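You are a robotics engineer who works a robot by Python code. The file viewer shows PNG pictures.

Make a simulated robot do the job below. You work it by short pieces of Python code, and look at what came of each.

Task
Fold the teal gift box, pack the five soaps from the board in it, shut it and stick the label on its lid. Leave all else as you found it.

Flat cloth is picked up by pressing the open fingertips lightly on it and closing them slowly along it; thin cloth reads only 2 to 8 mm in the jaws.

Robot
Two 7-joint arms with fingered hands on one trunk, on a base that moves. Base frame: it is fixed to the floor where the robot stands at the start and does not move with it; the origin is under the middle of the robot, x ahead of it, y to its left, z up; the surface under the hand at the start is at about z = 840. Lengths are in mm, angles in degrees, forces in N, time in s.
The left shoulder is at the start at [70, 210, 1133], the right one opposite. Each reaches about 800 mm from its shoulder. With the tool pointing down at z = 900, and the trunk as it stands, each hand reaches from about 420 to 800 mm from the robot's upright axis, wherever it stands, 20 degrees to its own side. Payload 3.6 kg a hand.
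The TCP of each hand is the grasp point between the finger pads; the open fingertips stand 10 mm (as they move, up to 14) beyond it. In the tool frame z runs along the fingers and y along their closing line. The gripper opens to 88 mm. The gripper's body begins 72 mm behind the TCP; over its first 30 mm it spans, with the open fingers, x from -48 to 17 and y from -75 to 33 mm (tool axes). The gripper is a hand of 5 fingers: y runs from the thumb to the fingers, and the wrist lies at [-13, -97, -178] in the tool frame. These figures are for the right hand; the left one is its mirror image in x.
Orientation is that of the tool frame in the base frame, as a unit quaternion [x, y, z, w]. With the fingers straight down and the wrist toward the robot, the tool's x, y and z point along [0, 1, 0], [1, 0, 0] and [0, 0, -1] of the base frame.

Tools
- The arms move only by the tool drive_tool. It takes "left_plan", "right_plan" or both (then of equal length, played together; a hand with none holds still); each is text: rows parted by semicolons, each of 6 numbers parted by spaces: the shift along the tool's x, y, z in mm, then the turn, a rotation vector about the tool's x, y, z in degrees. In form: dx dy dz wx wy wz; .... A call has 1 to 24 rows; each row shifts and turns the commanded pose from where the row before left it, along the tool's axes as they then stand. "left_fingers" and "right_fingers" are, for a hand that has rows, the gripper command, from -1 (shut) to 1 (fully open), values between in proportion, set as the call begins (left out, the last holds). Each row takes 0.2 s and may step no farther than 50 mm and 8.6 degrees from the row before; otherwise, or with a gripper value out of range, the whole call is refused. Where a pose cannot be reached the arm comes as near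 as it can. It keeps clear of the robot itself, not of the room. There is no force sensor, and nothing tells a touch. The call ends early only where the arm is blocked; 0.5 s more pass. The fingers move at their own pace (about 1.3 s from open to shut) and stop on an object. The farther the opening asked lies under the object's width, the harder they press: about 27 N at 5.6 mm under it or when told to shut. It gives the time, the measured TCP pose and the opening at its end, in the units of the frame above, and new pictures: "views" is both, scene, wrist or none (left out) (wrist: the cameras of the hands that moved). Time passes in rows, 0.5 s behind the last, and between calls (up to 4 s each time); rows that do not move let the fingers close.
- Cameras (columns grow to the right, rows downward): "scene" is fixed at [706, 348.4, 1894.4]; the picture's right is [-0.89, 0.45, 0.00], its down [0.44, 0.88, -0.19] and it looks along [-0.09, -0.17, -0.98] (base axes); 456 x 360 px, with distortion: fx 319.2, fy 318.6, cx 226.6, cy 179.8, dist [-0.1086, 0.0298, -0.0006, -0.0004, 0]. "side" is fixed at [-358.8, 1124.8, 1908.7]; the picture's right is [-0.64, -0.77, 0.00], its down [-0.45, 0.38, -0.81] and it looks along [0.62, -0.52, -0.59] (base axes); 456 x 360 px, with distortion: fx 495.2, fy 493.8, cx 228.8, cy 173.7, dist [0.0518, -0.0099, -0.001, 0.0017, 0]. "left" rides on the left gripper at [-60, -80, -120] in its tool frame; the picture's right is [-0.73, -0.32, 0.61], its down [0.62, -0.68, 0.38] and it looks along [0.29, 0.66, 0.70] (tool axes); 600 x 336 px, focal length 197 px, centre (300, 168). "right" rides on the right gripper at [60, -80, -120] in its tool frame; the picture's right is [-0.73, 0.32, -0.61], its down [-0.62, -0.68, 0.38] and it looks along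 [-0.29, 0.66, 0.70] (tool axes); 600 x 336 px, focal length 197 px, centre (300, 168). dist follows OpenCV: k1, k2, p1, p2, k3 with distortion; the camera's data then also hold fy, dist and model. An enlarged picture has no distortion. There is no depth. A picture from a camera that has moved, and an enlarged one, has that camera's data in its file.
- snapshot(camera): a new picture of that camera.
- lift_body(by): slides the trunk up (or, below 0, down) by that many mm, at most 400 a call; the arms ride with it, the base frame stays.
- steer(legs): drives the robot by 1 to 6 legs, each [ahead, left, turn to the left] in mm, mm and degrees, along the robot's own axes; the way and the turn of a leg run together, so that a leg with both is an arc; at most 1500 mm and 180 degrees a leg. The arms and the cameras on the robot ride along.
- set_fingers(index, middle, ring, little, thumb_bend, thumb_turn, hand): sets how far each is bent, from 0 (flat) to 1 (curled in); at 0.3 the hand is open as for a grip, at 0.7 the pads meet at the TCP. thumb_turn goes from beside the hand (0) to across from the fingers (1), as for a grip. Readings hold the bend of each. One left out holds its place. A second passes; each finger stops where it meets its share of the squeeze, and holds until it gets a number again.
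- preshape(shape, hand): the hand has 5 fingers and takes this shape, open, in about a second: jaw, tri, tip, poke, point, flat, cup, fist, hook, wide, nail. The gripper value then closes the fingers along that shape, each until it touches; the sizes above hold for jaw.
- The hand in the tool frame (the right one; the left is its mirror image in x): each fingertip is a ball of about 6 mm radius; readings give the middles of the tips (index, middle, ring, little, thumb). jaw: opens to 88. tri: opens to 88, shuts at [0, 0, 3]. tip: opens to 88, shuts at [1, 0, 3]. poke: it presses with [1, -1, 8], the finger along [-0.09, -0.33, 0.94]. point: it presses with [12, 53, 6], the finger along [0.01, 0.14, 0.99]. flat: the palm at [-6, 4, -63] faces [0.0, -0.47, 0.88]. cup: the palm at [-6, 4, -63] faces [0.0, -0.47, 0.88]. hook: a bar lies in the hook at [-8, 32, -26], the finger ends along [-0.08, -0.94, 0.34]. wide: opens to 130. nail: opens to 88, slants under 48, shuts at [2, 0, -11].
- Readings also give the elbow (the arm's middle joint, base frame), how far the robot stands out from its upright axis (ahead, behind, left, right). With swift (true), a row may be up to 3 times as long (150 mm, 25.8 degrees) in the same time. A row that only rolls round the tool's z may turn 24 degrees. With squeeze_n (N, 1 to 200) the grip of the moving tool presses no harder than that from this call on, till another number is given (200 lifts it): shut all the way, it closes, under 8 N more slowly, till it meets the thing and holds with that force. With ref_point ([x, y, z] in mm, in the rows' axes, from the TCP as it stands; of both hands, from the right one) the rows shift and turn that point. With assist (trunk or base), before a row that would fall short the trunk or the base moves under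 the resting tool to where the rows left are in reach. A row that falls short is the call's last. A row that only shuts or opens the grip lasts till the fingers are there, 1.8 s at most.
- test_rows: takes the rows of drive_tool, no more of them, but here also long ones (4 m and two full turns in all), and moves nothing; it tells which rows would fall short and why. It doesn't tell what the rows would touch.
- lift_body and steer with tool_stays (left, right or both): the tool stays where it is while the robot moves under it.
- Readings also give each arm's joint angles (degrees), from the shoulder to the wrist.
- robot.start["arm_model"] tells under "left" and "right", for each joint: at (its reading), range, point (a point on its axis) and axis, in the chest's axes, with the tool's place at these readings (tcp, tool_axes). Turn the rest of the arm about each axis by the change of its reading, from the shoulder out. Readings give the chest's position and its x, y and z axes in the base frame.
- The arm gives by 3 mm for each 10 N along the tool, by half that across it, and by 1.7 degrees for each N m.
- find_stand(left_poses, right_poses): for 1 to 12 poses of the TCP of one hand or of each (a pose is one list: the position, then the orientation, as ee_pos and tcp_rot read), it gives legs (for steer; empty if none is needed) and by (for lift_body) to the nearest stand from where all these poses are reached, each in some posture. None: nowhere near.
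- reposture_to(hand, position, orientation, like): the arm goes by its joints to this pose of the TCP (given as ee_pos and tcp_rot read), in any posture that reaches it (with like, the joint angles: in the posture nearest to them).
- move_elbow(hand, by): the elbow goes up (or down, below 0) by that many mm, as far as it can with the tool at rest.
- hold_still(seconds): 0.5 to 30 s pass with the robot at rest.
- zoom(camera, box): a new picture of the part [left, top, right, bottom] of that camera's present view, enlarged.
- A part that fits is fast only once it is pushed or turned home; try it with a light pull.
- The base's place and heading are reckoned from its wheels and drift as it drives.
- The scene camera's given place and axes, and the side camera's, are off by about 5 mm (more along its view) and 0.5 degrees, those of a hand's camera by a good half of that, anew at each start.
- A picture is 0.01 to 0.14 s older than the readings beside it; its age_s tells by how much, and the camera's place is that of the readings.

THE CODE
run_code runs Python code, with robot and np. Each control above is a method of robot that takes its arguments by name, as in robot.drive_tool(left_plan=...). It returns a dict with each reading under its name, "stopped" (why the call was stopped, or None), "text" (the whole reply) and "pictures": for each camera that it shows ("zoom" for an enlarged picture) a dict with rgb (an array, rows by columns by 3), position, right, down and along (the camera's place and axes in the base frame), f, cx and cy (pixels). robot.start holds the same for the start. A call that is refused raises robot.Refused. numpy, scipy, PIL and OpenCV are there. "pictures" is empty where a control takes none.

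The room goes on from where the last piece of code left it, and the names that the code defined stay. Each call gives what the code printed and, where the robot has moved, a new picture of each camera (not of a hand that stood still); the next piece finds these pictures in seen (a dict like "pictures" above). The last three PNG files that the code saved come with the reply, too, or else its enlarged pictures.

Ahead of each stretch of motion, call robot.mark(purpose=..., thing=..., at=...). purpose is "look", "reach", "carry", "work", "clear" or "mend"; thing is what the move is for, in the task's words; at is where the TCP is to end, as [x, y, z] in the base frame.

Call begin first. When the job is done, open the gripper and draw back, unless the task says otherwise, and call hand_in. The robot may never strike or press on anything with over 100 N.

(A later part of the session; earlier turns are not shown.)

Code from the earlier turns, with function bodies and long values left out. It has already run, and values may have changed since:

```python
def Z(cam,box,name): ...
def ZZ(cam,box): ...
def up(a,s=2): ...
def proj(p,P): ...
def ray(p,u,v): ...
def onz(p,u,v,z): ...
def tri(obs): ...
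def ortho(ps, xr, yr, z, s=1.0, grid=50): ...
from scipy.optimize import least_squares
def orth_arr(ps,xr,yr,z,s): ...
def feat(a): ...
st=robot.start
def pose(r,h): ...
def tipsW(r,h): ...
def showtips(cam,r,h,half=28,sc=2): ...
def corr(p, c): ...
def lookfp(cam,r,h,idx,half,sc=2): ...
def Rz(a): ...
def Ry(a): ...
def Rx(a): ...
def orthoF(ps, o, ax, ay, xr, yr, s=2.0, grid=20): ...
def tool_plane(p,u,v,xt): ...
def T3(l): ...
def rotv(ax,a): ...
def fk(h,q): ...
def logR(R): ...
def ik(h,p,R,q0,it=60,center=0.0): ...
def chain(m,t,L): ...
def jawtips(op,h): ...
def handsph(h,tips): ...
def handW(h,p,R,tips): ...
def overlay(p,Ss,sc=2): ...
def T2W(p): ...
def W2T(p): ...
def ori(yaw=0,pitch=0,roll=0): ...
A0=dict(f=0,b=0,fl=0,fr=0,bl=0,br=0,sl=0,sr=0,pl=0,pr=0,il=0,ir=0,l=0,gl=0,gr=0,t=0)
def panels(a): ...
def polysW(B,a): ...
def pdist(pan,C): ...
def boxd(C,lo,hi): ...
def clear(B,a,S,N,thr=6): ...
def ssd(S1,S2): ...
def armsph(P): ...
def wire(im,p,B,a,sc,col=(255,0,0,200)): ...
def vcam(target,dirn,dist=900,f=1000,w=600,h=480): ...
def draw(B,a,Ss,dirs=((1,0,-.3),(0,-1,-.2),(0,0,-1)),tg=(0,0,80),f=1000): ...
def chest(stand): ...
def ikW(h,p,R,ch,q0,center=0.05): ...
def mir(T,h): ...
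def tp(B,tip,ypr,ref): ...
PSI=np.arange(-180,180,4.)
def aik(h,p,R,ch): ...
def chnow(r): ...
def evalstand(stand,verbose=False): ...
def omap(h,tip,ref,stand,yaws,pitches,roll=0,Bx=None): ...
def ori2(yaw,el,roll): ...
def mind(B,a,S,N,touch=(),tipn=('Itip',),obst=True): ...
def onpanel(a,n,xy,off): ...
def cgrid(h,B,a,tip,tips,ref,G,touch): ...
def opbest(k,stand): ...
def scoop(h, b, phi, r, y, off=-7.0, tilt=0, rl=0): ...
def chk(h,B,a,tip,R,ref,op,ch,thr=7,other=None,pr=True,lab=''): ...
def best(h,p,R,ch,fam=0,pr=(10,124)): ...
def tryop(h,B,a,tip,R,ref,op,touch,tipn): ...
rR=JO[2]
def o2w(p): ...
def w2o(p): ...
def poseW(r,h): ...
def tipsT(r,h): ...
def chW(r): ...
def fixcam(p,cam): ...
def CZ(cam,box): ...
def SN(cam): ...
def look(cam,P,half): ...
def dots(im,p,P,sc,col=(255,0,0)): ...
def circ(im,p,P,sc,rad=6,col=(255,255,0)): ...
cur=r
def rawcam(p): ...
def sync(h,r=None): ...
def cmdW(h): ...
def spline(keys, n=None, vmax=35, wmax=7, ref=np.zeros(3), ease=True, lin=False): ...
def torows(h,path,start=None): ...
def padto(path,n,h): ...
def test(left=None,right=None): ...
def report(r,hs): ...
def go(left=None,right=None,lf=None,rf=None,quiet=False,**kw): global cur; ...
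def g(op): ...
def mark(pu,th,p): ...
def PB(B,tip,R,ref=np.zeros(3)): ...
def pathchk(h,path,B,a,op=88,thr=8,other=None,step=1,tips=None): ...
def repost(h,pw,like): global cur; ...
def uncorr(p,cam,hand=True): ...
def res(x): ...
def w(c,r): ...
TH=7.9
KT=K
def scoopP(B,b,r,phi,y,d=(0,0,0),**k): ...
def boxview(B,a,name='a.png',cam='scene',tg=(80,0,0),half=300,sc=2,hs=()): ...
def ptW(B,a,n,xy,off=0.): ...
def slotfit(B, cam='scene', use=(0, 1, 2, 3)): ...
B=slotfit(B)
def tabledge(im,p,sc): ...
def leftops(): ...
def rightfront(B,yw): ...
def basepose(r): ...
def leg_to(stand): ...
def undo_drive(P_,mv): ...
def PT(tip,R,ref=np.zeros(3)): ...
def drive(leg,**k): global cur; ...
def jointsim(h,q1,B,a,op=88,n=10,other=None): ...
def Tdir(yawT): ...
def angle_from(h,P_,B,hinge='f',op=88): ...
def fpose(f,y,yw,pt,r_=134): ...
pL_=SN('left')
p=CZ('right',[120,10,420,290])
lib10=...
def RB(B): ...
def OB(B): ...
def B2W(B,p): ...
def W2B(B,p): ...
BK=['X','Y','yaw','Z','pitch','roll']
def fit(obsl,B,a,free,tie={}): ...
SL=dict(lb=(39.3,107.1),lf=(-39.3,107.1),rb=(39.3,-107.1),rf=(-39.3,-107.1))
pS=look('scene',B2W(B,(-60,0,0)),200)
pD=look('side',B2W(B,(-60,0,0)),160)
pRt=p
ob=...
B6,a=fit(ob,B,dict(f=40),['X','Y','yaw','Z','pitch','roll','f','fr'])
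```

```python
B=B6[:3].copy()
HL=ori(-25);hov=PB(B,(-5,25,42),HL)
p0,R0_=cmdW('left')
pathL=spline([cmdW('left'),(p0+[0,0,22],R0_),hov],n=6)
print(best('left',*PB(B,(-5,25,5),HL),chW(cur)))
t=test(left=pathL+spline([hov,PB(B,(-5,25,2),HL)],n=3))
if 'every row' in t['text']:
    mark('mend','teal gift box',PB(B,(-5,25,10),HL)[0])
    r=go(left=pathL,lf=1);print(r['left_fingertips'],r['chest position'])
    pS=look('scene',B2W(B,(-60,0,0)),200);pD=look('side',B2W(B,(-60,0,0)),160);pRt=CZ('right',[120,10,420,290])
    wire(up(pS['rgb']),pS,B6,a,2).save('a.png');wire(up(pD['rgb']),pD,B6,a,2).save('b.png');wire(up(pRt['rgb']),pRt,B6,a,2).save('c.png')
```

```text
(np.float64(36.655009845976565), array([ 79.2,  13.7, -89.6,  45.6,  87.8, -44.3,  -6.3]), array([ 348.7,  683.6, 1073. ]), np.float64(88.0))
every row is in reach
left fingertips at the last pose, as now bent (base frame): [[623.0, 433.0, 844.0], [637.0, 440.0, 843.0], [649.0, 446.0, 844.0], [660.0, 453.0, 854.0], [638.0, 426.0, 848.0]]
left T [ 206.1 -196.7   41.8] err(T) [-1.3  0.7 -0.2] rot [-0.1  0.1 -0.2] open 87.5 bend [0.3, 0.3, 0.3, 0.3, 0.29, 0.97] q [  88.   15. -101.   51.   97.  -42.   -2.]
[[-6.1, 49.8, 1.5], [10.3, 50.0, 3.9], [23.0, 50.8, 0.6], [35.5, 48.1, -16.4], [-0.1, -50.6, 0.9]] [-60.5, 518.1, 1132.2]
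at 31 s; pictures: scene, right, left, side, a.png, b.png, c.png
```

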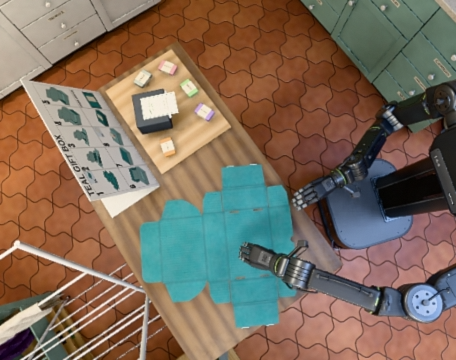

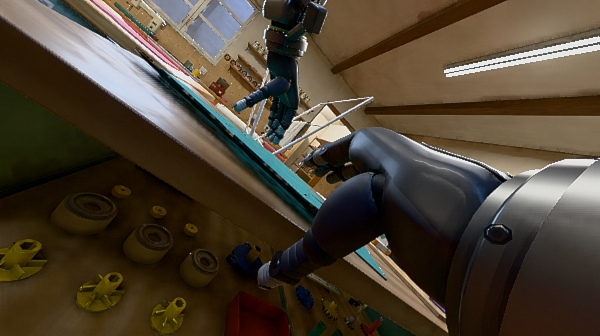

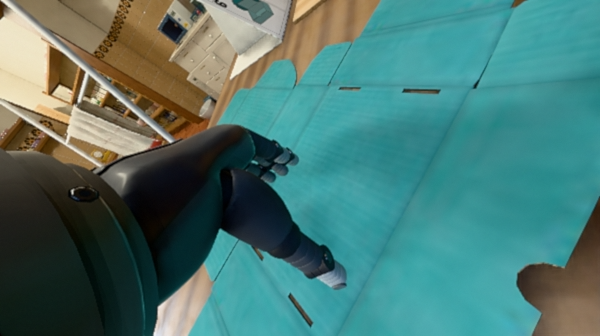

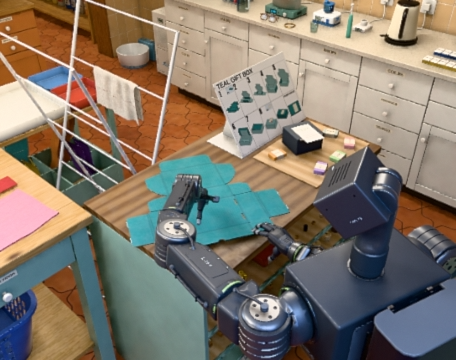

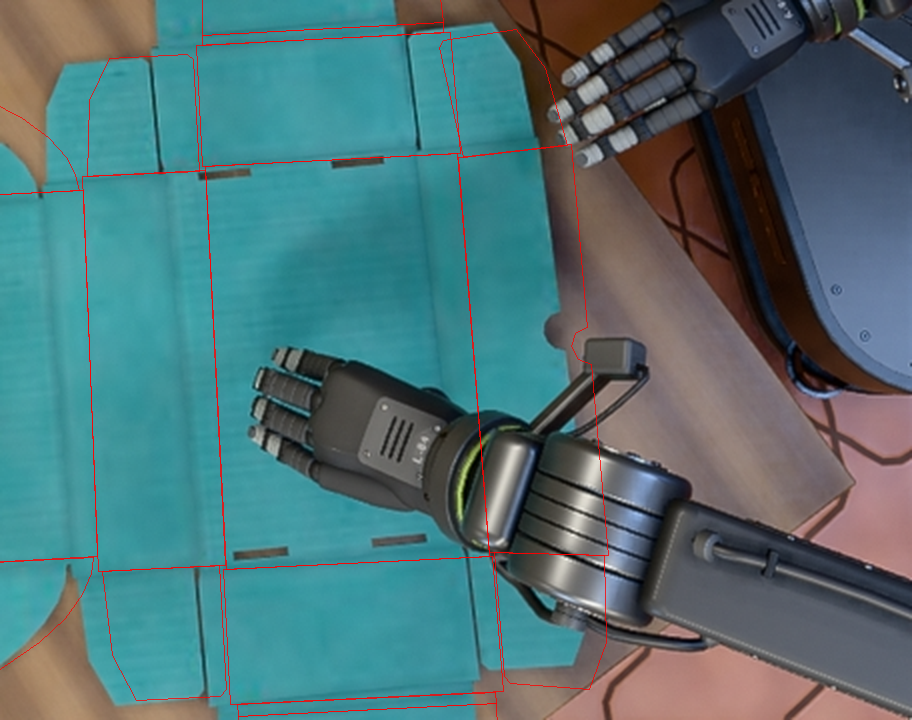

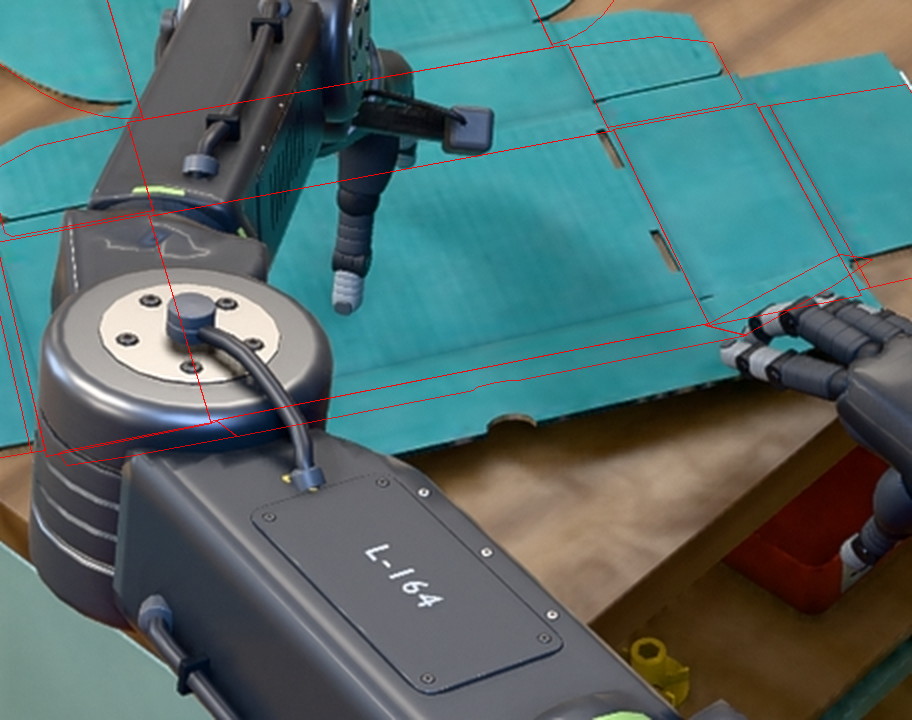

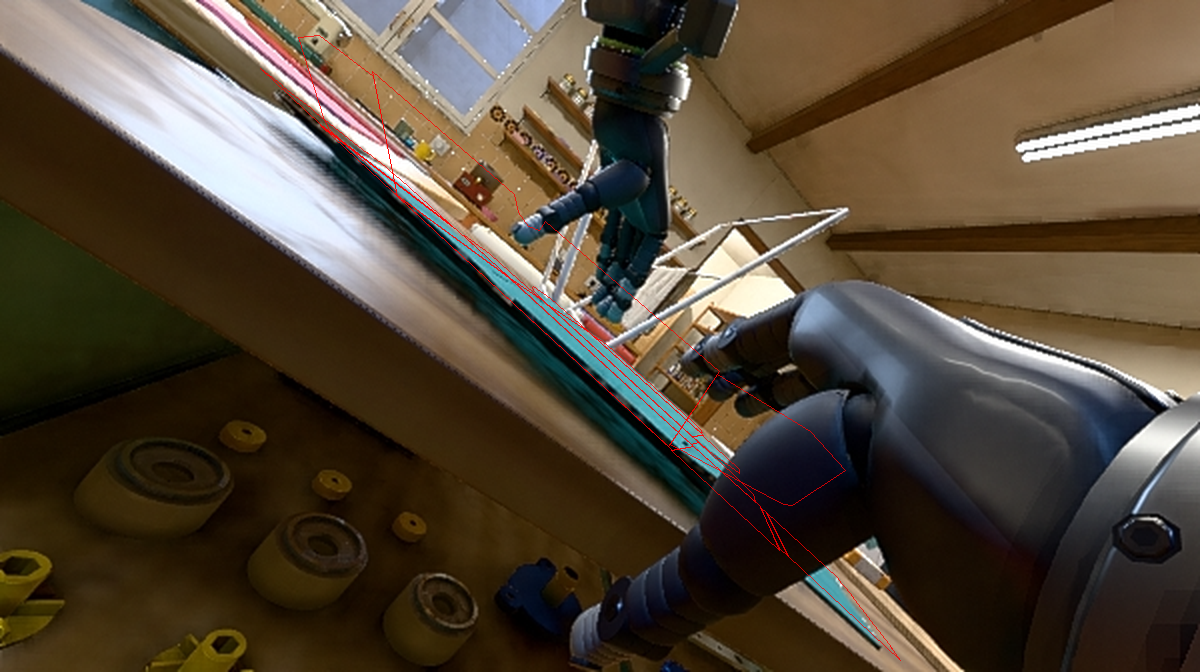

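```python
pLf=SN('left')
ob=[(pS,2,'base',SL['rb'],(225,174)),(pS,2,'base',SL['rf'],(357,162)),(pS,2,'base',SL['lb'],(261,553)),(pS,2,'base',SL['lf'],(399,541)),
(pD,2,'base',SL['rb'],(610,148)),(pD,2,'base',SL['rf'],(665,250)),(pLf,1,'base',SL['rb'],(349.5,88.5)),(pLf,1,'base',SL['rf'],(421,91)),(pLf,1,'base',SL['lf'],(300,309)),
(pS,2,'f',(-135,0),(544,328)),(pD,2,'f',(-135,0),(510,414)),(pLf,1,'f',(-135,0),(516,277)),(pS,2,'fl',(-127.5,180.5),(573,664)),(pS,2,'fr',(-127.5,-180.5),(491,23))]
B,a=fit(ob,B+[20,-12,0],dict(f=8),['X','Y','yaw','f'])
pz=CZ('right',[230,110,350,200]);tabledge(wire(up(pz['rgb']),pz,B,a,2),pz,2).save('a.png')
wire(up(pLf['rgb']),pLf,B,a,2).save('b.png')
pz=look('side',B2W(B,(-140,-40,0)),70);wire(up(pz['rgb']),pz,B,a,2).save('c.png')
for xy in((-145.5,-111),(-145.5,0),(-145.5,111),(-127,-180)):print(xy,W2T(ptW(B,a,'f',xy)))
```

```text
fit [ 213.7 -234.1  -29.2] {'f': 12.7} res [1.1 0.4 0.4 0.7 0.6 0.6 0.8 0.2 1.3 2.1 1.6 3.2 0.3 0.1]
(-145.5, -111) [  34.1 -261.    16.5]
(-145.5, 0) [  88.2 -164.1   16.5]
(-145.5, 111) [142.3 -67.2  16.5]
(-127, -180) [  16.3 -330.1   12.4]
at 31 s; pictures: a.png, b.png, c.png
```

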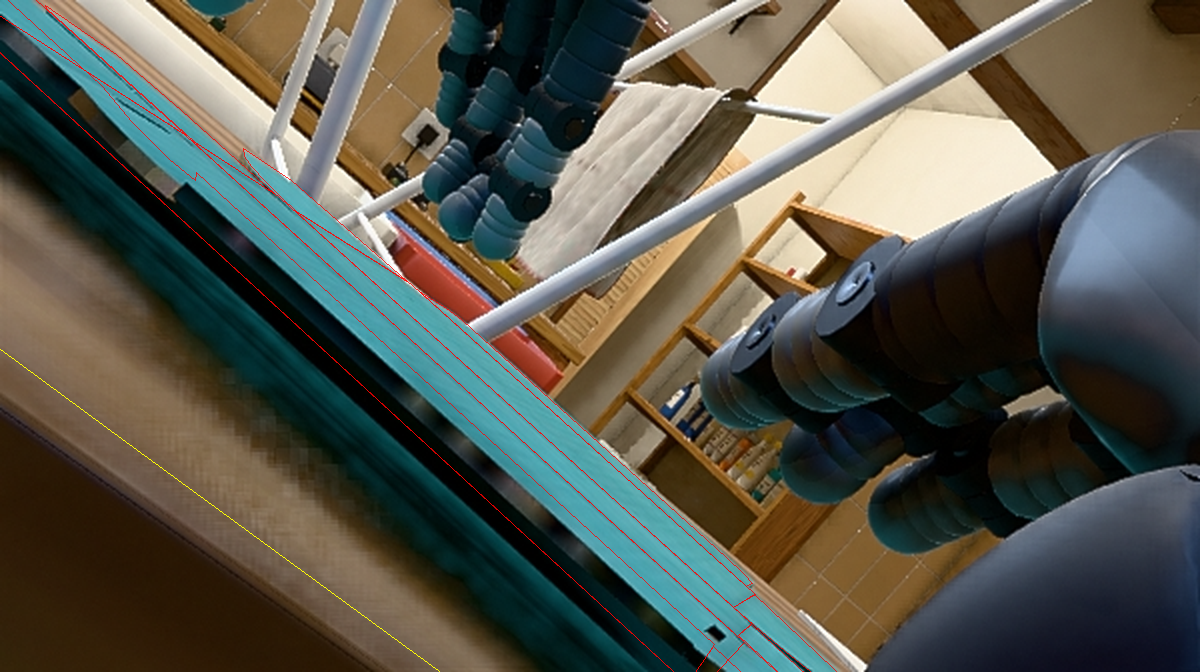

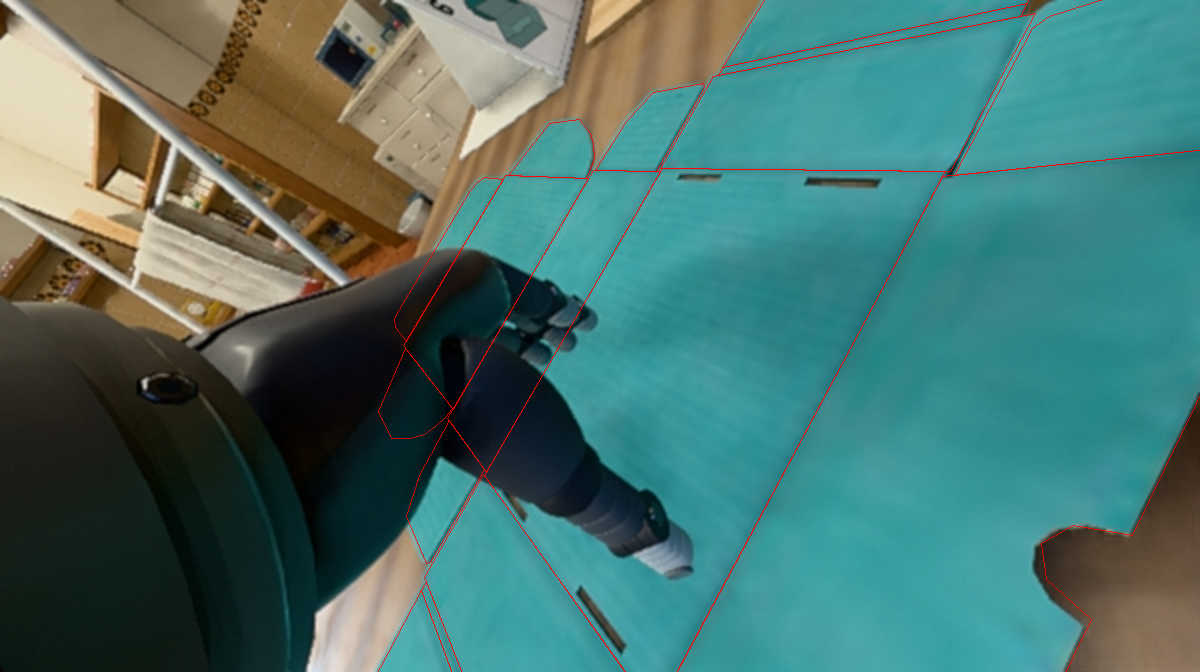

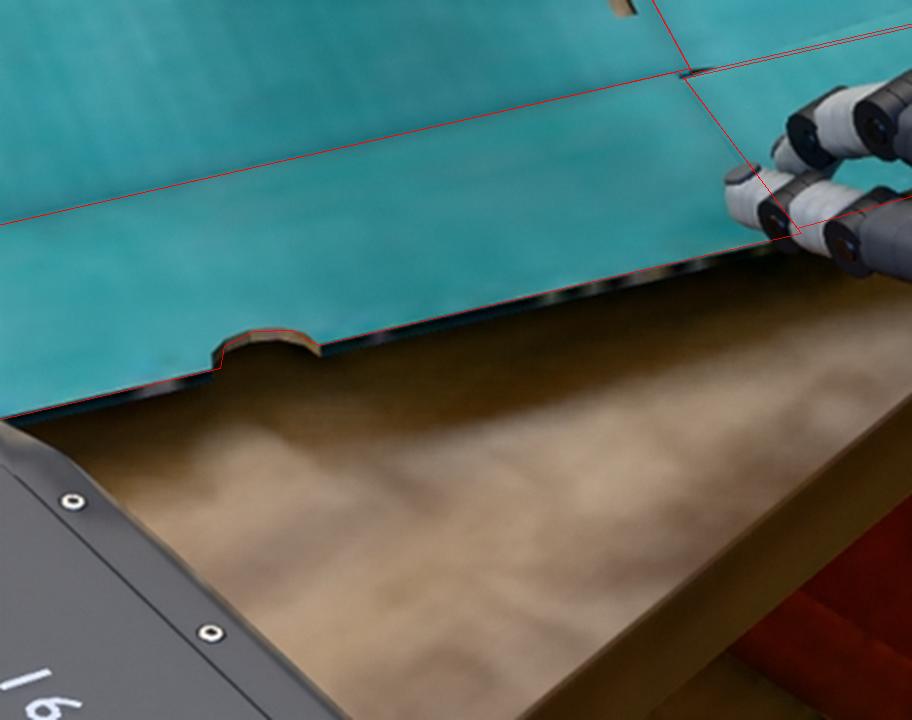

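```python
lib2=open('lib2.py').read()
s_=lib2[lib2.index('def panels'):lib2.index('def B2W')].replace('[0,0,0.75]','[0,0,1.5]')+lib2[lib2.index('def pdist'):lib2.index('def boxd')].replace('-0.75','-1.5')
s_+=r'''
def ptW(B,a,n,xy,off=1.5): return B2W(B,onpanel(a,n,xy[:2],xy[2] if len(xy)>2 else off))
def angle_from(h,P_,B,hinge='f',op=88,tips=None):
    S,N=handW(h,*P_,jawtips(op,h) if tips is None else tips);C=W2B(B,S[:,:3]);m=np.array([n[0] in'IMRL' for n in N]);C=C[m];rr=S[m,3]+1.5
    u={'f':-(C[:,0]+74),'b':C[:,0]-74,'sl':C[:,1]-113.5,'sr':-C[:,1]-113.5}[hinge]
    z=C[:,2]-1.5;d=np.hypot(u,z);ok=d<(73 if hinge=='f' else 400)
    return np.degrees(np.arctan2(z,u)+np.arcsin(np.clip(rr/d,0,1)))[ok].max() if ok.any() else 0
'''
open('lib11.py','w').write(s_);exec(s_)
ZT=840.5;KT=np.array([KT[0],KT[1],ZT])
B,a=fit(ob,B,dict(f=8),['X','Y','yaw','f'])
HL=ori(-50);holdL=PB(B,(12,18,12.5),HL)
SHL,N=handW('left',*holdL,jawtips(88,'left'))
for f_ in (115,120,125,130):print(f_,clear(B,dict(f=f_),SHL,N,12))
ch2=chest([-409,-33,-20,1132]);print(best('left',*holdL,ch2),best('left',*holdL,chW(cur)))
def fpose(f,y,yw,pt,r_=134): return PB(B,onpanel(dict(f=f),'f',(-r_,y),-7.5),ori(yw,pt),rR)
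keys=[cmdW('right'),PB(B,(-166,-106,16),ori(22,45),rR),PB(B,(-152,-102,8.5),ori(22,45),rR),fpose(20,-98,22,44,138),fpose(45,-90,22,32),fpose(70,-72,25,20),fpose(90,-58,28,18),fpose(116,-50,30,18)]
pathR=spline(keys,ref=rR,vmax=[16,9,8,13,14,13,11],wmax=6.5)
an=[dict(f=max(a['f'],angle_from('right',P_,B))) for P_ in pathR];print([round(a_['f']) for a_ in an])
pathchk('right',pathR,B,an,thr=10,other=SHL)
```

```text
fit [ 213.6 -234.   -29.2] {'f': 12.1} res [0.9 0.3 0.3 0.6 0.2 0.4 0.5 0.2 1.  2.2 1.7 3.2 0.3 0.1]
115 ['base:Mtip 0', 'b:Rtip 9', 'table:Mtip 4']
120 ['base:Mtip 0', 'b:Rtip 9', 'table:Mtip 4']
125 ['base:Mtip 0', 'f:Tbase 9', 'b:Rtip 9', 'table:Mtip 4']
130 ['base:Mtip 0', 'f:Tbase 4', 'b:Rtip 9', 'table:Mtip 4']
(np.float64(35.72805305286164), array([  85.4,   12.7, -105.7,   43.7,  123.4,  -44.6,  -41.5]), array([ 410.8,  665.2, 1100.1]), np.float64(104.0)) (-99, None, None, None)
[12, 12, 12, 12, 12, 15, 27, 39, 52, 60, 70, 81, 91, 100, 108, 116]
0 [-201. -106.   -1.] m 25 12.0 [] 162
1 [-206. -100.  -12.] m 27 12.0 [] 167
2 [-207.  -98.  -20.] m 28 12.0 ['table:Itip 7'] 171
3 [-200.  -96.  -25.] m 30 12.0 ['f:Rtip 9', 'table:Itip 2'] 171
4 [-191.  -93.  -27.] m 32 12.0 ['f:Rtip 2', 'fr:Rtip 7', 'table:Mtip 1'] 167
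5 [-184.  -92.  -23.] m 32 12.0 ['f:Rtip -2', 'fr:Ltip 2', 'table:Mtip 4'] 161
6 [-177.  -90.  -17.] m 32 12.0 ['f:Ltip 1', 'fr:Ltip 1', 'table:Mtip 9'] 153
7 [-173.  -87.   -2.] m 30 12.0 ['f:Ltip -0', 'fr:Ltip 0'] 140
8 [-169.  -84.   15.] m 24 12.0 ['f:Ltip 0', 'fr:Ltip 3', 'table:Ttip 10'] 126
9 [-162.  -78.   29.] m 18 116.0 ['f:Ltip -4', 'fr:Ltip 8', 'table:Ttip 6'] 110
10 [-154.  -71.   38.] m 23 112.0 ['f:Ltip -3'] 95
11 [-144.  -64.   44.] m 27 112.0 ['f:Ltip -1'] 83
12 [-134.  -60.   46.] m 29 108.0 ['f:Rtip 0'] 75
13 [-124.  -57.   46.] m 31 108.0 ['f:Rtip 0'] 71
14 [-115.  -55.   45.] m 32 108.0 ['f:Rtip -0'] 69
15 [-107.  -54.   43.] m 34 104.0 ['f:Rtip 0'] 68
at 31 s; pictures: none, as the robot has not moved
```

```python
mark('mend','teal gift box',holdL[0])
drive([60,0,0],tool_stays='both');report(cur,['left','right']);print(W2T(basepose(cur)[0]),basepose(cur)[1]-TH)
holdL=PB(B,(12,18,4.5),HL)
pathL=spline([cmdW('left'),PB(B,(12,18,22),HL),holdL],vmax=[16,6])
t=test(left=pathL)
if 'every row' in t['text']:
    r=go(left=pathL);print(r['left_fingertips'],W2B(B,tipsT(r,'left')),r['chest position'])
    pLf=SN('left');wire(up(pLf['rgb']),pLf,B,a,2).save('b.png')
    boxview(B,a,'a.png',tg=(-60,0,0),half=160,hs=['left','right'])
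```

```text
[-61.1, 515.7, -11.6] [-3.1, 506.9, -11.4] None
left T [ 206.7 -196.3   43.8] err(T) [0. 0. 0.] rot [0. 0. 0.] open 87.5 bend [0.3, 0.3, 0.3, 0.3, 0.29, 0.97] q [  94.   25. -109.   76.   86.  -38.   19.]
right T [  -7.2 -238.5   14.8] err(T) [0. 0. 0.] rot [0. 0. 0.] open 82.1 bend [0.3, 0.3, 0.3, 0.3, 0.35, 0.97] q [-14.  15. -28. 130. -29. -33.  33.]
[-408.2  -31.5 -840.6] -19.78826413081776
every row is in reach
left fingertips at the last pose, as now bent (base frame): [[673.0, 360.0, 843.0], [687.0, 365.0, 841.0], [699.0, 368.0, 845.0], [711.0, 376.0, 861.0], [644.0, 456.0, 844.0]]
left T [ 234.1 -224.5   10.4] err(T) [ 1.2 -0.4  5.9] rot [-0.7 -0.6  0.1] open 86.7 bend [0.3, 0.3, 0.3, 0.3, 0.29, 0.97] q [ 80.  14. -92.  45. 109. -48. -38.]
[[-6.1, 49.8, 1.5], [8.7, 50.5, 1.9], [23.0, 50.8, 0.6], [35.5, 48.1, -16.4], [0.0, -50.5, 0.7]] [[ 40.7 -23.8   9.6]
 [ 52.4 -14.8   9.3]
 [ 63.6  -5.8  10.7]
 [ 71.1   4.5  27.7]
 [-19.3  56.9   8.9]] [-4.0, 505.9, 1131.6]
at 35 s; pictures: scene, left, side, b.png, a.png
```

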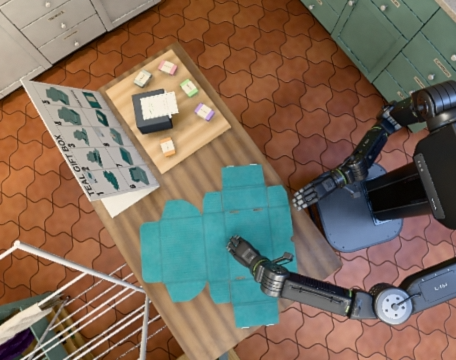

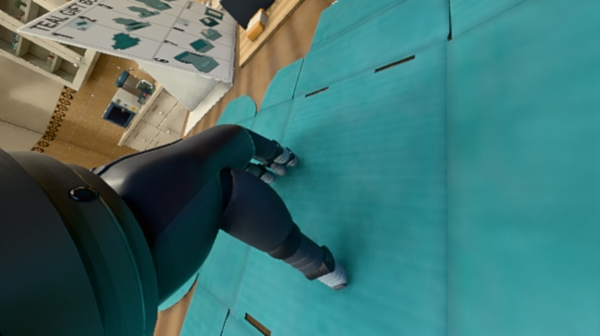

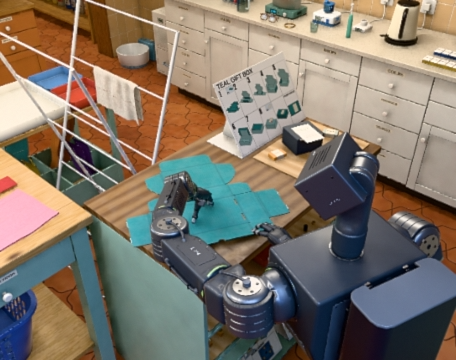

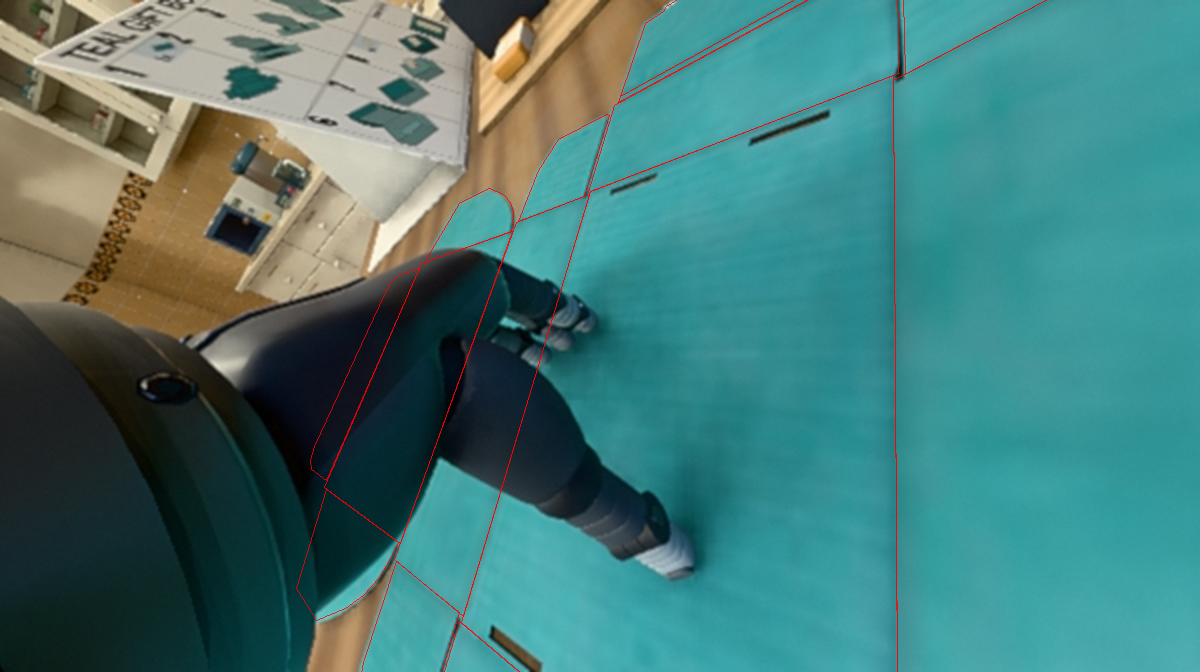

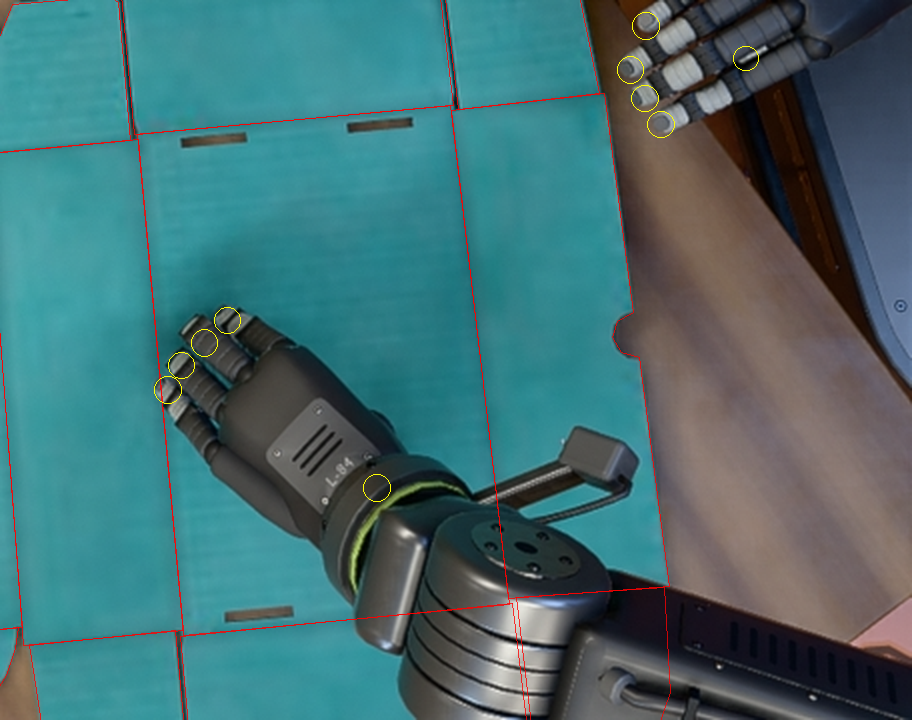

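```python
print(cur['right_fingertips'],W2T(tipsT(cur,'right')))
SHL,_=handW('left',*poseW(cur,'left'),cur['left_fingertips'])
keys=[cmdW('right'),PB(B,(-168,-108,17),ori(15,45),rR),PB(B,(-152,-106,9.5),ori(14,45),rR),fpose(20,-104,14,44,137),fpose(45,-95,14,32,133),fpose(70,-70,14,19,132),fpose(90,-55,15,17,132),fpose(116,-48,15,17,132)]
pathR=spline(keys,ref=rR,vmax=[16,9,8,13,14,13,11],wmax=6.5)
an=[dict(f=max(a['f'],angle_from('right',P_,B))) for P_ in pathR];print([round(a_['f']) for a_ in an])
pathchk('right',pathR,B,an,thr=10,other=SHL);t=test(right=pathR)
```

```text
[[4.9, 49.3, 2.7], [-8.6, 50.1, 2.2], [-22.9, 51.1, 0.4], [-36.4, 47.7, -16.3], [0.5, -50.2, 1.3]] [[  28.  -235.7   46. ]
 [  27.1 -249.2   47. ]
 [  25.3 -263.4   49. ]
 [   9.9 -275.6   58.2]
 [ -42.4 -234.6  -24.5]]
[12, 12, 12, 12, 12, 15, 23, 38, 50, 60, 68, 79, 89, 99, 108, 116]
0 [-201. -104.    1.] m 17 12.0 [] 158
1 [-207.  -98.  -11.] m 19 12.0 [] 165
2 [-208.  -95.  -19.] m 21 12.0 ['table:Mtip 8'] 169
3 [-201.  -94.  -24.] m 23 12.0 ['table:Mtip 3'] 168
4 [-191.  -92.  -26.] m 25 12.0 ['f:Rtip 2', 'fr:Rtip 5', 'table:Itip 1'] 165
5 [-183.  -92.  -23.] m 25 12.0 ['f:Rtip -2', 'fr:Rtip 1', 'table:Mtip 4'] 161
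6 [-176.  -90.  -18.] m 25 12.0 ['f:Mmid -2', 'fr:Ltip -0', 'table:Mtip 8'] 153
7 [-171.  -87.   -3.] m 22 12.0 ['f:Mmid 0', 'fr:Ltip 1', 'table:Ttip 9'] 140
8 [-167.  -82.   14.] m 15 12.0 ['f:Ltip 0', 'fr:Ltip 1', 'table:Ttip 6'] 125
9 [-161.  -72.   26.] m 4 12.0 ['f:Ltip 0', 'fr:Ltip 8', 'table:Ttip 0'] 106
10 [-154.  -61.   36.] m 6 124.0 ['f:Ltip -1'] 89
11 [-145.  -52.   42.] m 10 124.0 ['f:Rtip 0'] 76
12 [-135.  -46.   45.] m 12 124.0 ['f:Rtip 0'] 66
13 [-125.  -42.   45.] m 14 124.0 ['f:Rtip 0'] 60
14 [-116.  -39.   44.] m 15 124.0 ['f:Rtip 0'] 56
15 [-107.  -38.   42.] m 17 124.0 ['f:Rtip 0'] 54
right hand would fall short: row 12, 13 (row 12: the arm would meet the robot's body; short by 6.0 mm and 1.0 degrees; another posture of the arm reaches the last pose; with assist the robot looks for a place from which the rows are in reach)
right fingertips at the last pose, as now bent (base frame): [[575.0, 399.0, 894.0], [574.0, 385.0, 894.0], [572.0, 371.0, 897.0], [564.0, 359.0, 911.0], [479.0, 404.0, 866.0]]
at 35 s; pictures: scene, side
```

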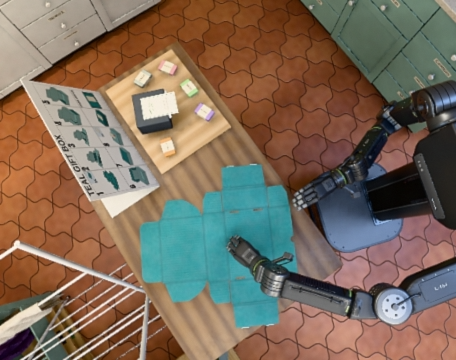

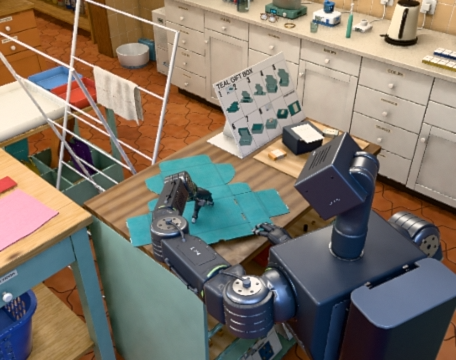

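```python
def qpsi(h,P_,psis=range(-20,141,20)):
    Q,M,El,W,S=aik(h,*P_,chW(cur))
    for ps in psis:
        j=int(np.argmin(abs(PSI-ps)));o=[(Q[i,j].round().astype(int).tolist(),int(M[i,j])) for i in range(4) if M[i,j]>-10];print(ps,o)
qpsi('right',cmdW('right'));print();qpsi('right',pathR[-1])
for yw in (25,35,45):
    keys=[cmdW('right'),PB(B,(-168,-108,17),ori(18,45),rR),PB(B,(-152,-106,9.5),ori(17,45),rR),fpose(20,-104,17,44,137),fpose(45,-97,(17*2+yw)/3,30,133),fpose(70,-76,yw-4,18,130),fpose(90,-62,yw,17,130),fpose(116,-55,yw,17,130)]
    pathR=spline(keys,ref=rR,vmax=[16,9,8,13,14,13,11],wmax=6.5);print(yw);t=test(right=pathR)
```

```text
-20 [([-22, -9, -15, 129, 6, -28, -20], 13), ([-22, -9, -15, 129, -174, 28, 160], -9)]
0 [([-16, 7, -24, 129, -20, -30, 19], 14), ([-16, 7, -24, 129, 160, 30, -161], 4)]
20 [([-7, 23, -36, 129, -36, -39, 47], 14), ([-7, 23, -36, 129, 144, 39, -133], 14)]
40 [([7, 36, -52, 129, -43, -51, 68], 14), ([7, 36, -52, 129, 137, 51, -112], 14)]
60 [([27, 44, -75, 129, -44, -64, 83], 14), ([27, 44, -75, 129, 136, 64, -97], 14)]
80 [([52, 44, -101, 129, -41, -76, 98], 5), ([52, 44, -101, 129, 139, 76, -82], 5)]
100 [([73, 37, -125, 129, -35, -87, 113], -6), ([73, 37, -125, 129, 145, 87, -67], -6)]
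120 []
140 []

-20 [([13, -25, -17, 109, -27, -73, 2], -2), ([13, -25, -17, 109, 153, 73, -178], -5)]
0 [([19, -10, -27, 109, -19, -80, 18], 1), ([19, -10, -27, 109, 161, 80, -162], 1)]
20 [([28, 3, -39, 109, -10, -84, 34], -2), ([28, 3, -39, 109, 170, 84, -146], -5)]
40 [([39, 14, -53, 109, -1, -86, 51], -4)]
60 [([54, 22, -70, 109, 9, -84, 68], -3), ([54, 22, -70, 109, -171, 84, -112], -7)]
80 [([71, 25, -89, 109, 18, -80, 84], 0), ([71, 25, -89, 109, -162, 80, -96], 0)]
100 [([88, 22, -108, 109, 26, -74, 100], 6), ([88, 22, -108, 109, -154, 74, -80], 6)]
120 [([103, 15, -125, 109, 32, -66, 115], 14), ([103, 15, -125, 109, -148, 66, -65], 14)]
140 [([115, 5, -139, 109, 35, -57, 131], 7), ([115, 5, -139, 109, -145, 57, -49], 7)]
25
every row is in reach
right fingertips at the last pose, as now bent (base frame): [[567.0, 393.0, 893.0], [568.0, 379.0, 892.0], [569.0, 365.0, 895.0], [563.0, 351.0, 909.0], [471.0, 381.0, 864.0]]
35
every row is in reach
right fingertips at the last pose, as now bent (base frame): [[562.0, 392.0, 893.0], [566.0, 379.0, 892.0], [569.0, 365.0, 895.0], [565.0, 351.0, 909.0], [470.0, 364.0, 864.0]]
45
every row is in reach
right fingertips at the last pose, as now bent (base frame): [[557.0, 391.0, 893.0], [563.0, 378.0, 892.0], [569.0, 365.0, 895.0], [568.0, 350.0, 909.0], [472.0, 347.0, 864.0]]
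at 35 s; pictures: scene, side
```

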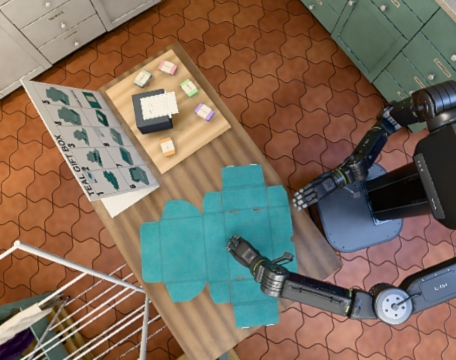

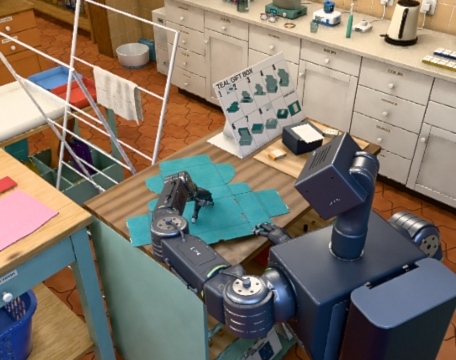

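```python
yw=33
keys=[cmdW('right'),PB(B,(-168,-108,17),ori(18,45),rR),PB(B,(-152,-106,10.5),ori(17,43),rR),fpose(22,-104,17,38,137),fpose(45,-99,21,23,132),fpose(70,-80,29,15,130),fpose(90,-64,yw,15,130),fpose(116,-56,yw,17,130)]
pathR=spline(keys,ref=rR,vmax=[16,9,8,13,14,13,11],wmax=6.5)
an=[dict(f=max(a['f'],angle_from('right',P_,B))) for P_ in pathR];print([round(a_['f']) for a_ in an])
pathchk('right',pathR,B,an,thr=9,other=SHL);t=test(right=pathR)
k=[i for i,a_ in enumerate(an) if a_['f']>62][0]+1
if 'every row' in t['text']:
    mark('work','teal gift box: front wall',pathR[-1][0])
    r=go(right=pathR[:k]);fa=angle_from('right',poseW(cur,'right'),B,tips=cur['right_fingertips']);print(fa);report(cur,['left'])
    boxview(B,dict(f=fa),'a.png',tg=(-60,0,0),half=160,hs=['right']);boxview(B,dict(f=fa),'b.png','side',tg=(-60,0,0),half=160)
```

```text
[12, 12, 12, 12, 12, 16, 25, 38, 50, 62, 73, 82, 90, 98, 108, 116]
0 [-201. -105.    1.] m 17 12.0 [] 159
1 [-207.  -99.  -11.] m 19 12.0 [] 165
2 [-209.  -97.  -19.] m 20 12.0 ['table:Itip 8'] 169
3 [-202.  -96.  -23.] m 22 12.0 ['table:Mtip 4'] 169
4 [-192.  -95.  -23.] m 22 12.0 ['f:Rtip 1', 'fr:Rtip 4', 'table:Mtip 2'] 165
5 [-185.  -94.  -19.] m 22 12.0 ['f:Rtip -2', 'fr:Rtip 1', 'table:Mtip 5'] 160
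6 [-180.  -94.  -12.] m 21 12.0 ['f:Rmid -2', 'fr:Ltip -1'] 153
7 [-176.  -94.    0.] m 18 12.0 ['f:Rmid 1', 'fr:Ltip 0'] 143
8 [-172.  -94.   16.] m 10 12.0 ['f:Ltip 1', 'fr:Ltip 0'] 132
9 [-165.  -91.   28.] m 13 120.0 ['f:Ltip -0', 'fr:Ltip 1'] 119
10 [-156.  -85.   37.] m 20 112.0 ['f:Ltip 0', 'fr:Ltip 9'] 104
11 [-146.  -78.   42.] m 22 108.0 ['f:Ltip 0'] 93
12 [-136.  -72.   45.] m 25 104.0 ['f:Ltip -0'] 84
13 [-126.  -68.   44.] m 27 108.0 ['f:Rtip 0'] 79
14 [-117.  -65.   43.] m 29 108.0 ['f:Rtip 0'] 76
15 [-109.  -63.   41.] m 30 108.0 ['f:Rtip -0'] 75
every row is in reach
right fingertips at the last pose, as now bent (base frame): [[562.0, 392.0, 893.0], [565.0, 378.0, 892.0], [569.0, 364.0, 895.0], [564.0, 350.0, 909.0], [470.0, 366.0, 864.0]]
right T [  32.9 -232.1   37.2] err(T) [-3.5  0.  -0.3] rot [-0.4 -0.2 -0.2] open 82.2 bend [0.3, 0.29, 0.32, 0.3, 0.35, 0.97] q [ 32.  28. -50. 126.  11. -81.  42.]
70.34239987809265
left T [ 234.9 -226.6   10.2] err(T) [ 2.  -2.4  5.7] rot [-0.8 -0.7  0.4] open 82.2 bend [0.3, 0.29, 0.3, 0.3, 0.37, 0.98] q [ 80.  14. -92.  45. 108. -47. -37.]
at 39 s; pictures: scene, right, left, side, a.png, b.png
```

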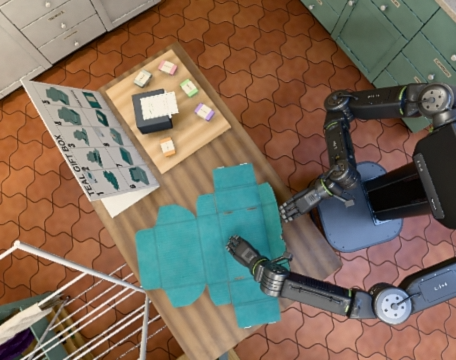

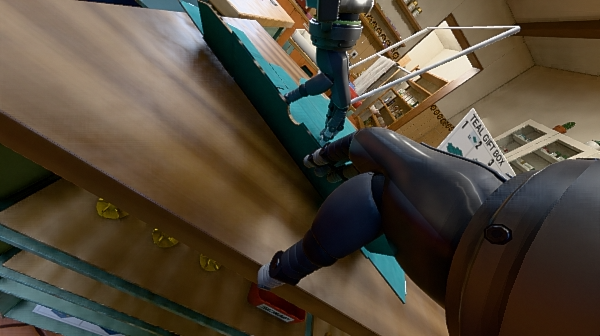

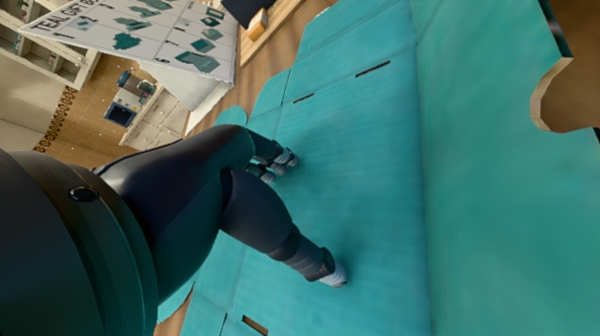

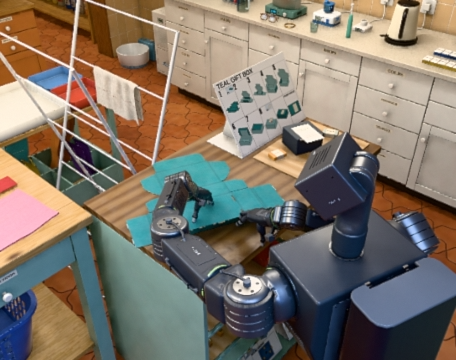

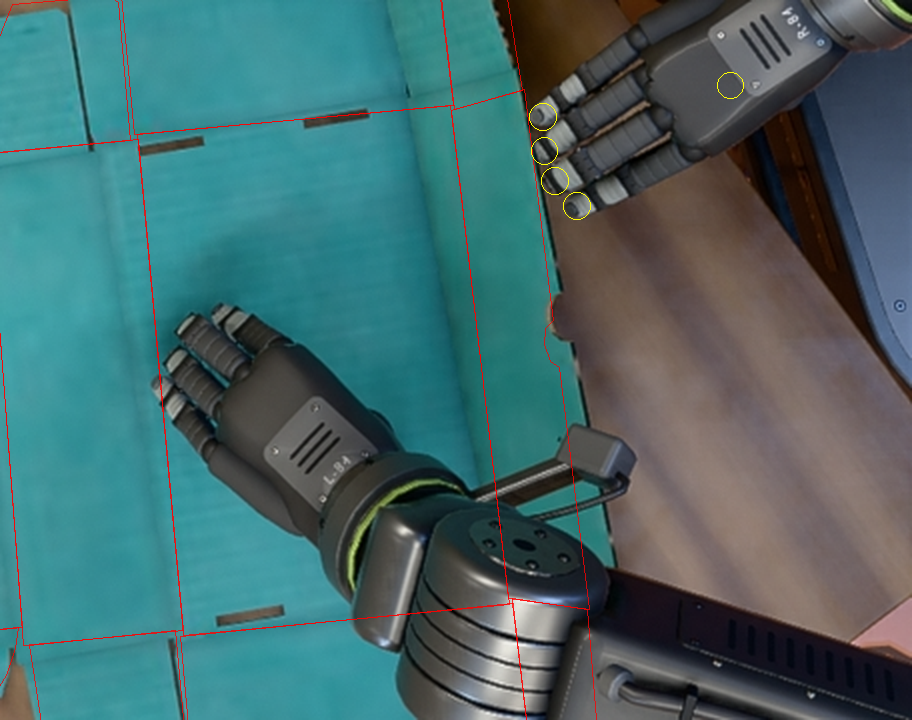

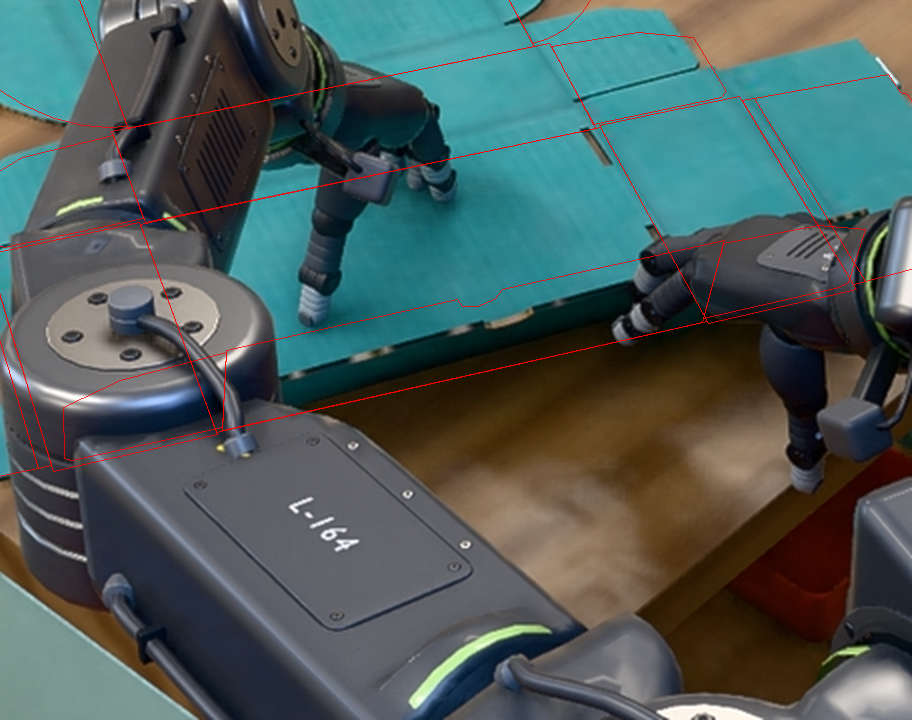

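```python
pS=look('scene',B2W(B,(-60,0,0)),160);pD=look('side',B2W(B,(-60,0,0)),160);pLf=SN('left');pRf=SN('right')
ob=[(pS,2,'base',SL['rb'],(171,146)),(pS,2,'base',SL['rf'],(336,119)),(pS,2,'base',SL['lb'],(250,615)),(pD,2,'base',SL['rb'],(596,146)),
(pLf,1,'base',SL['rb'],(303,98)),(pLf,1,'base',SL['rf'],(372,69)),(pLf,1,'base',SL['lb'],(256,325)),
(pLf,1,'f',(-135,0),(531,104)),(pS,2,'f',(-135,0),(551,317)),(pD,2,'f',(-145.5,10),(486,321)),(pD,2,'f',(-145.5,-10),(532,309))]
B,a=fit(ob,B+[10,-8,4],dict(f=50),['X','Y','yaw','f'])
def inpanel(B,a,n,Pw):
    F,P=panels(a)[n];return (W2B(B,Pw)-F[1])@F[0]
print(inpanel(B,a,'f',tipsT(cur,'right')));print(cur['right_fingertips'],cur['left_fingertips'],cur['chest position'],cur['robot x, y, heading'])
pz=CZ('right',[260,120,370,200]);circ(wire(up(pz['rgb']),pz,B,a,2),pz,tipsT(cur,'right'),2).save('a.png')
pz=look('side',tipsT(cur,'right')[1],50);circ(wire(up(pz['rgb']),pz,B,a,2),pz,tipsT(cur,'right'),2).save('b.png')
pz=look('scene',tipsT(cur,'right')[1],50);circ(wire(up(pz['rgb']),pz,B,a,2),pz,tipsT(cur,'right'),2).save('c.png')
```

```text
fit [ 222.9 -242.   -24.6] {'f': 52.6} res [0.8 0.8 0.7 0.2 1.  1.5 0.6 2.7 2.7 1.2 0.3]
[[-147.5  -46.2  -20.1]
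 [-143.8  -58.6  -13.5]
 [-142.9  -72.6  -11.5]
 [-155.6  -86.6   -0.8]
 [-180.2  -89.  -103.9]]
[[4.9, 49.3, 2.7], [-9.5, 51.4, 2.2], [-23.2, 48.0, 0.8], [-36.4, 47.7, -16.3], [0.5, -50.2, 1.3]] [[-6.1, 49.8, 1.5], [9.9, 52.7, 3.1], [23.0, 50.8, 0.6], [35.5, 48.1, -16.4], [-0.2, -50.0, 1.5]] [-1.3, 505.1, 1131.2] [-3.2, 506.9, -11.4]
at 39 s; pictures: a.png, b.png, c.png
```

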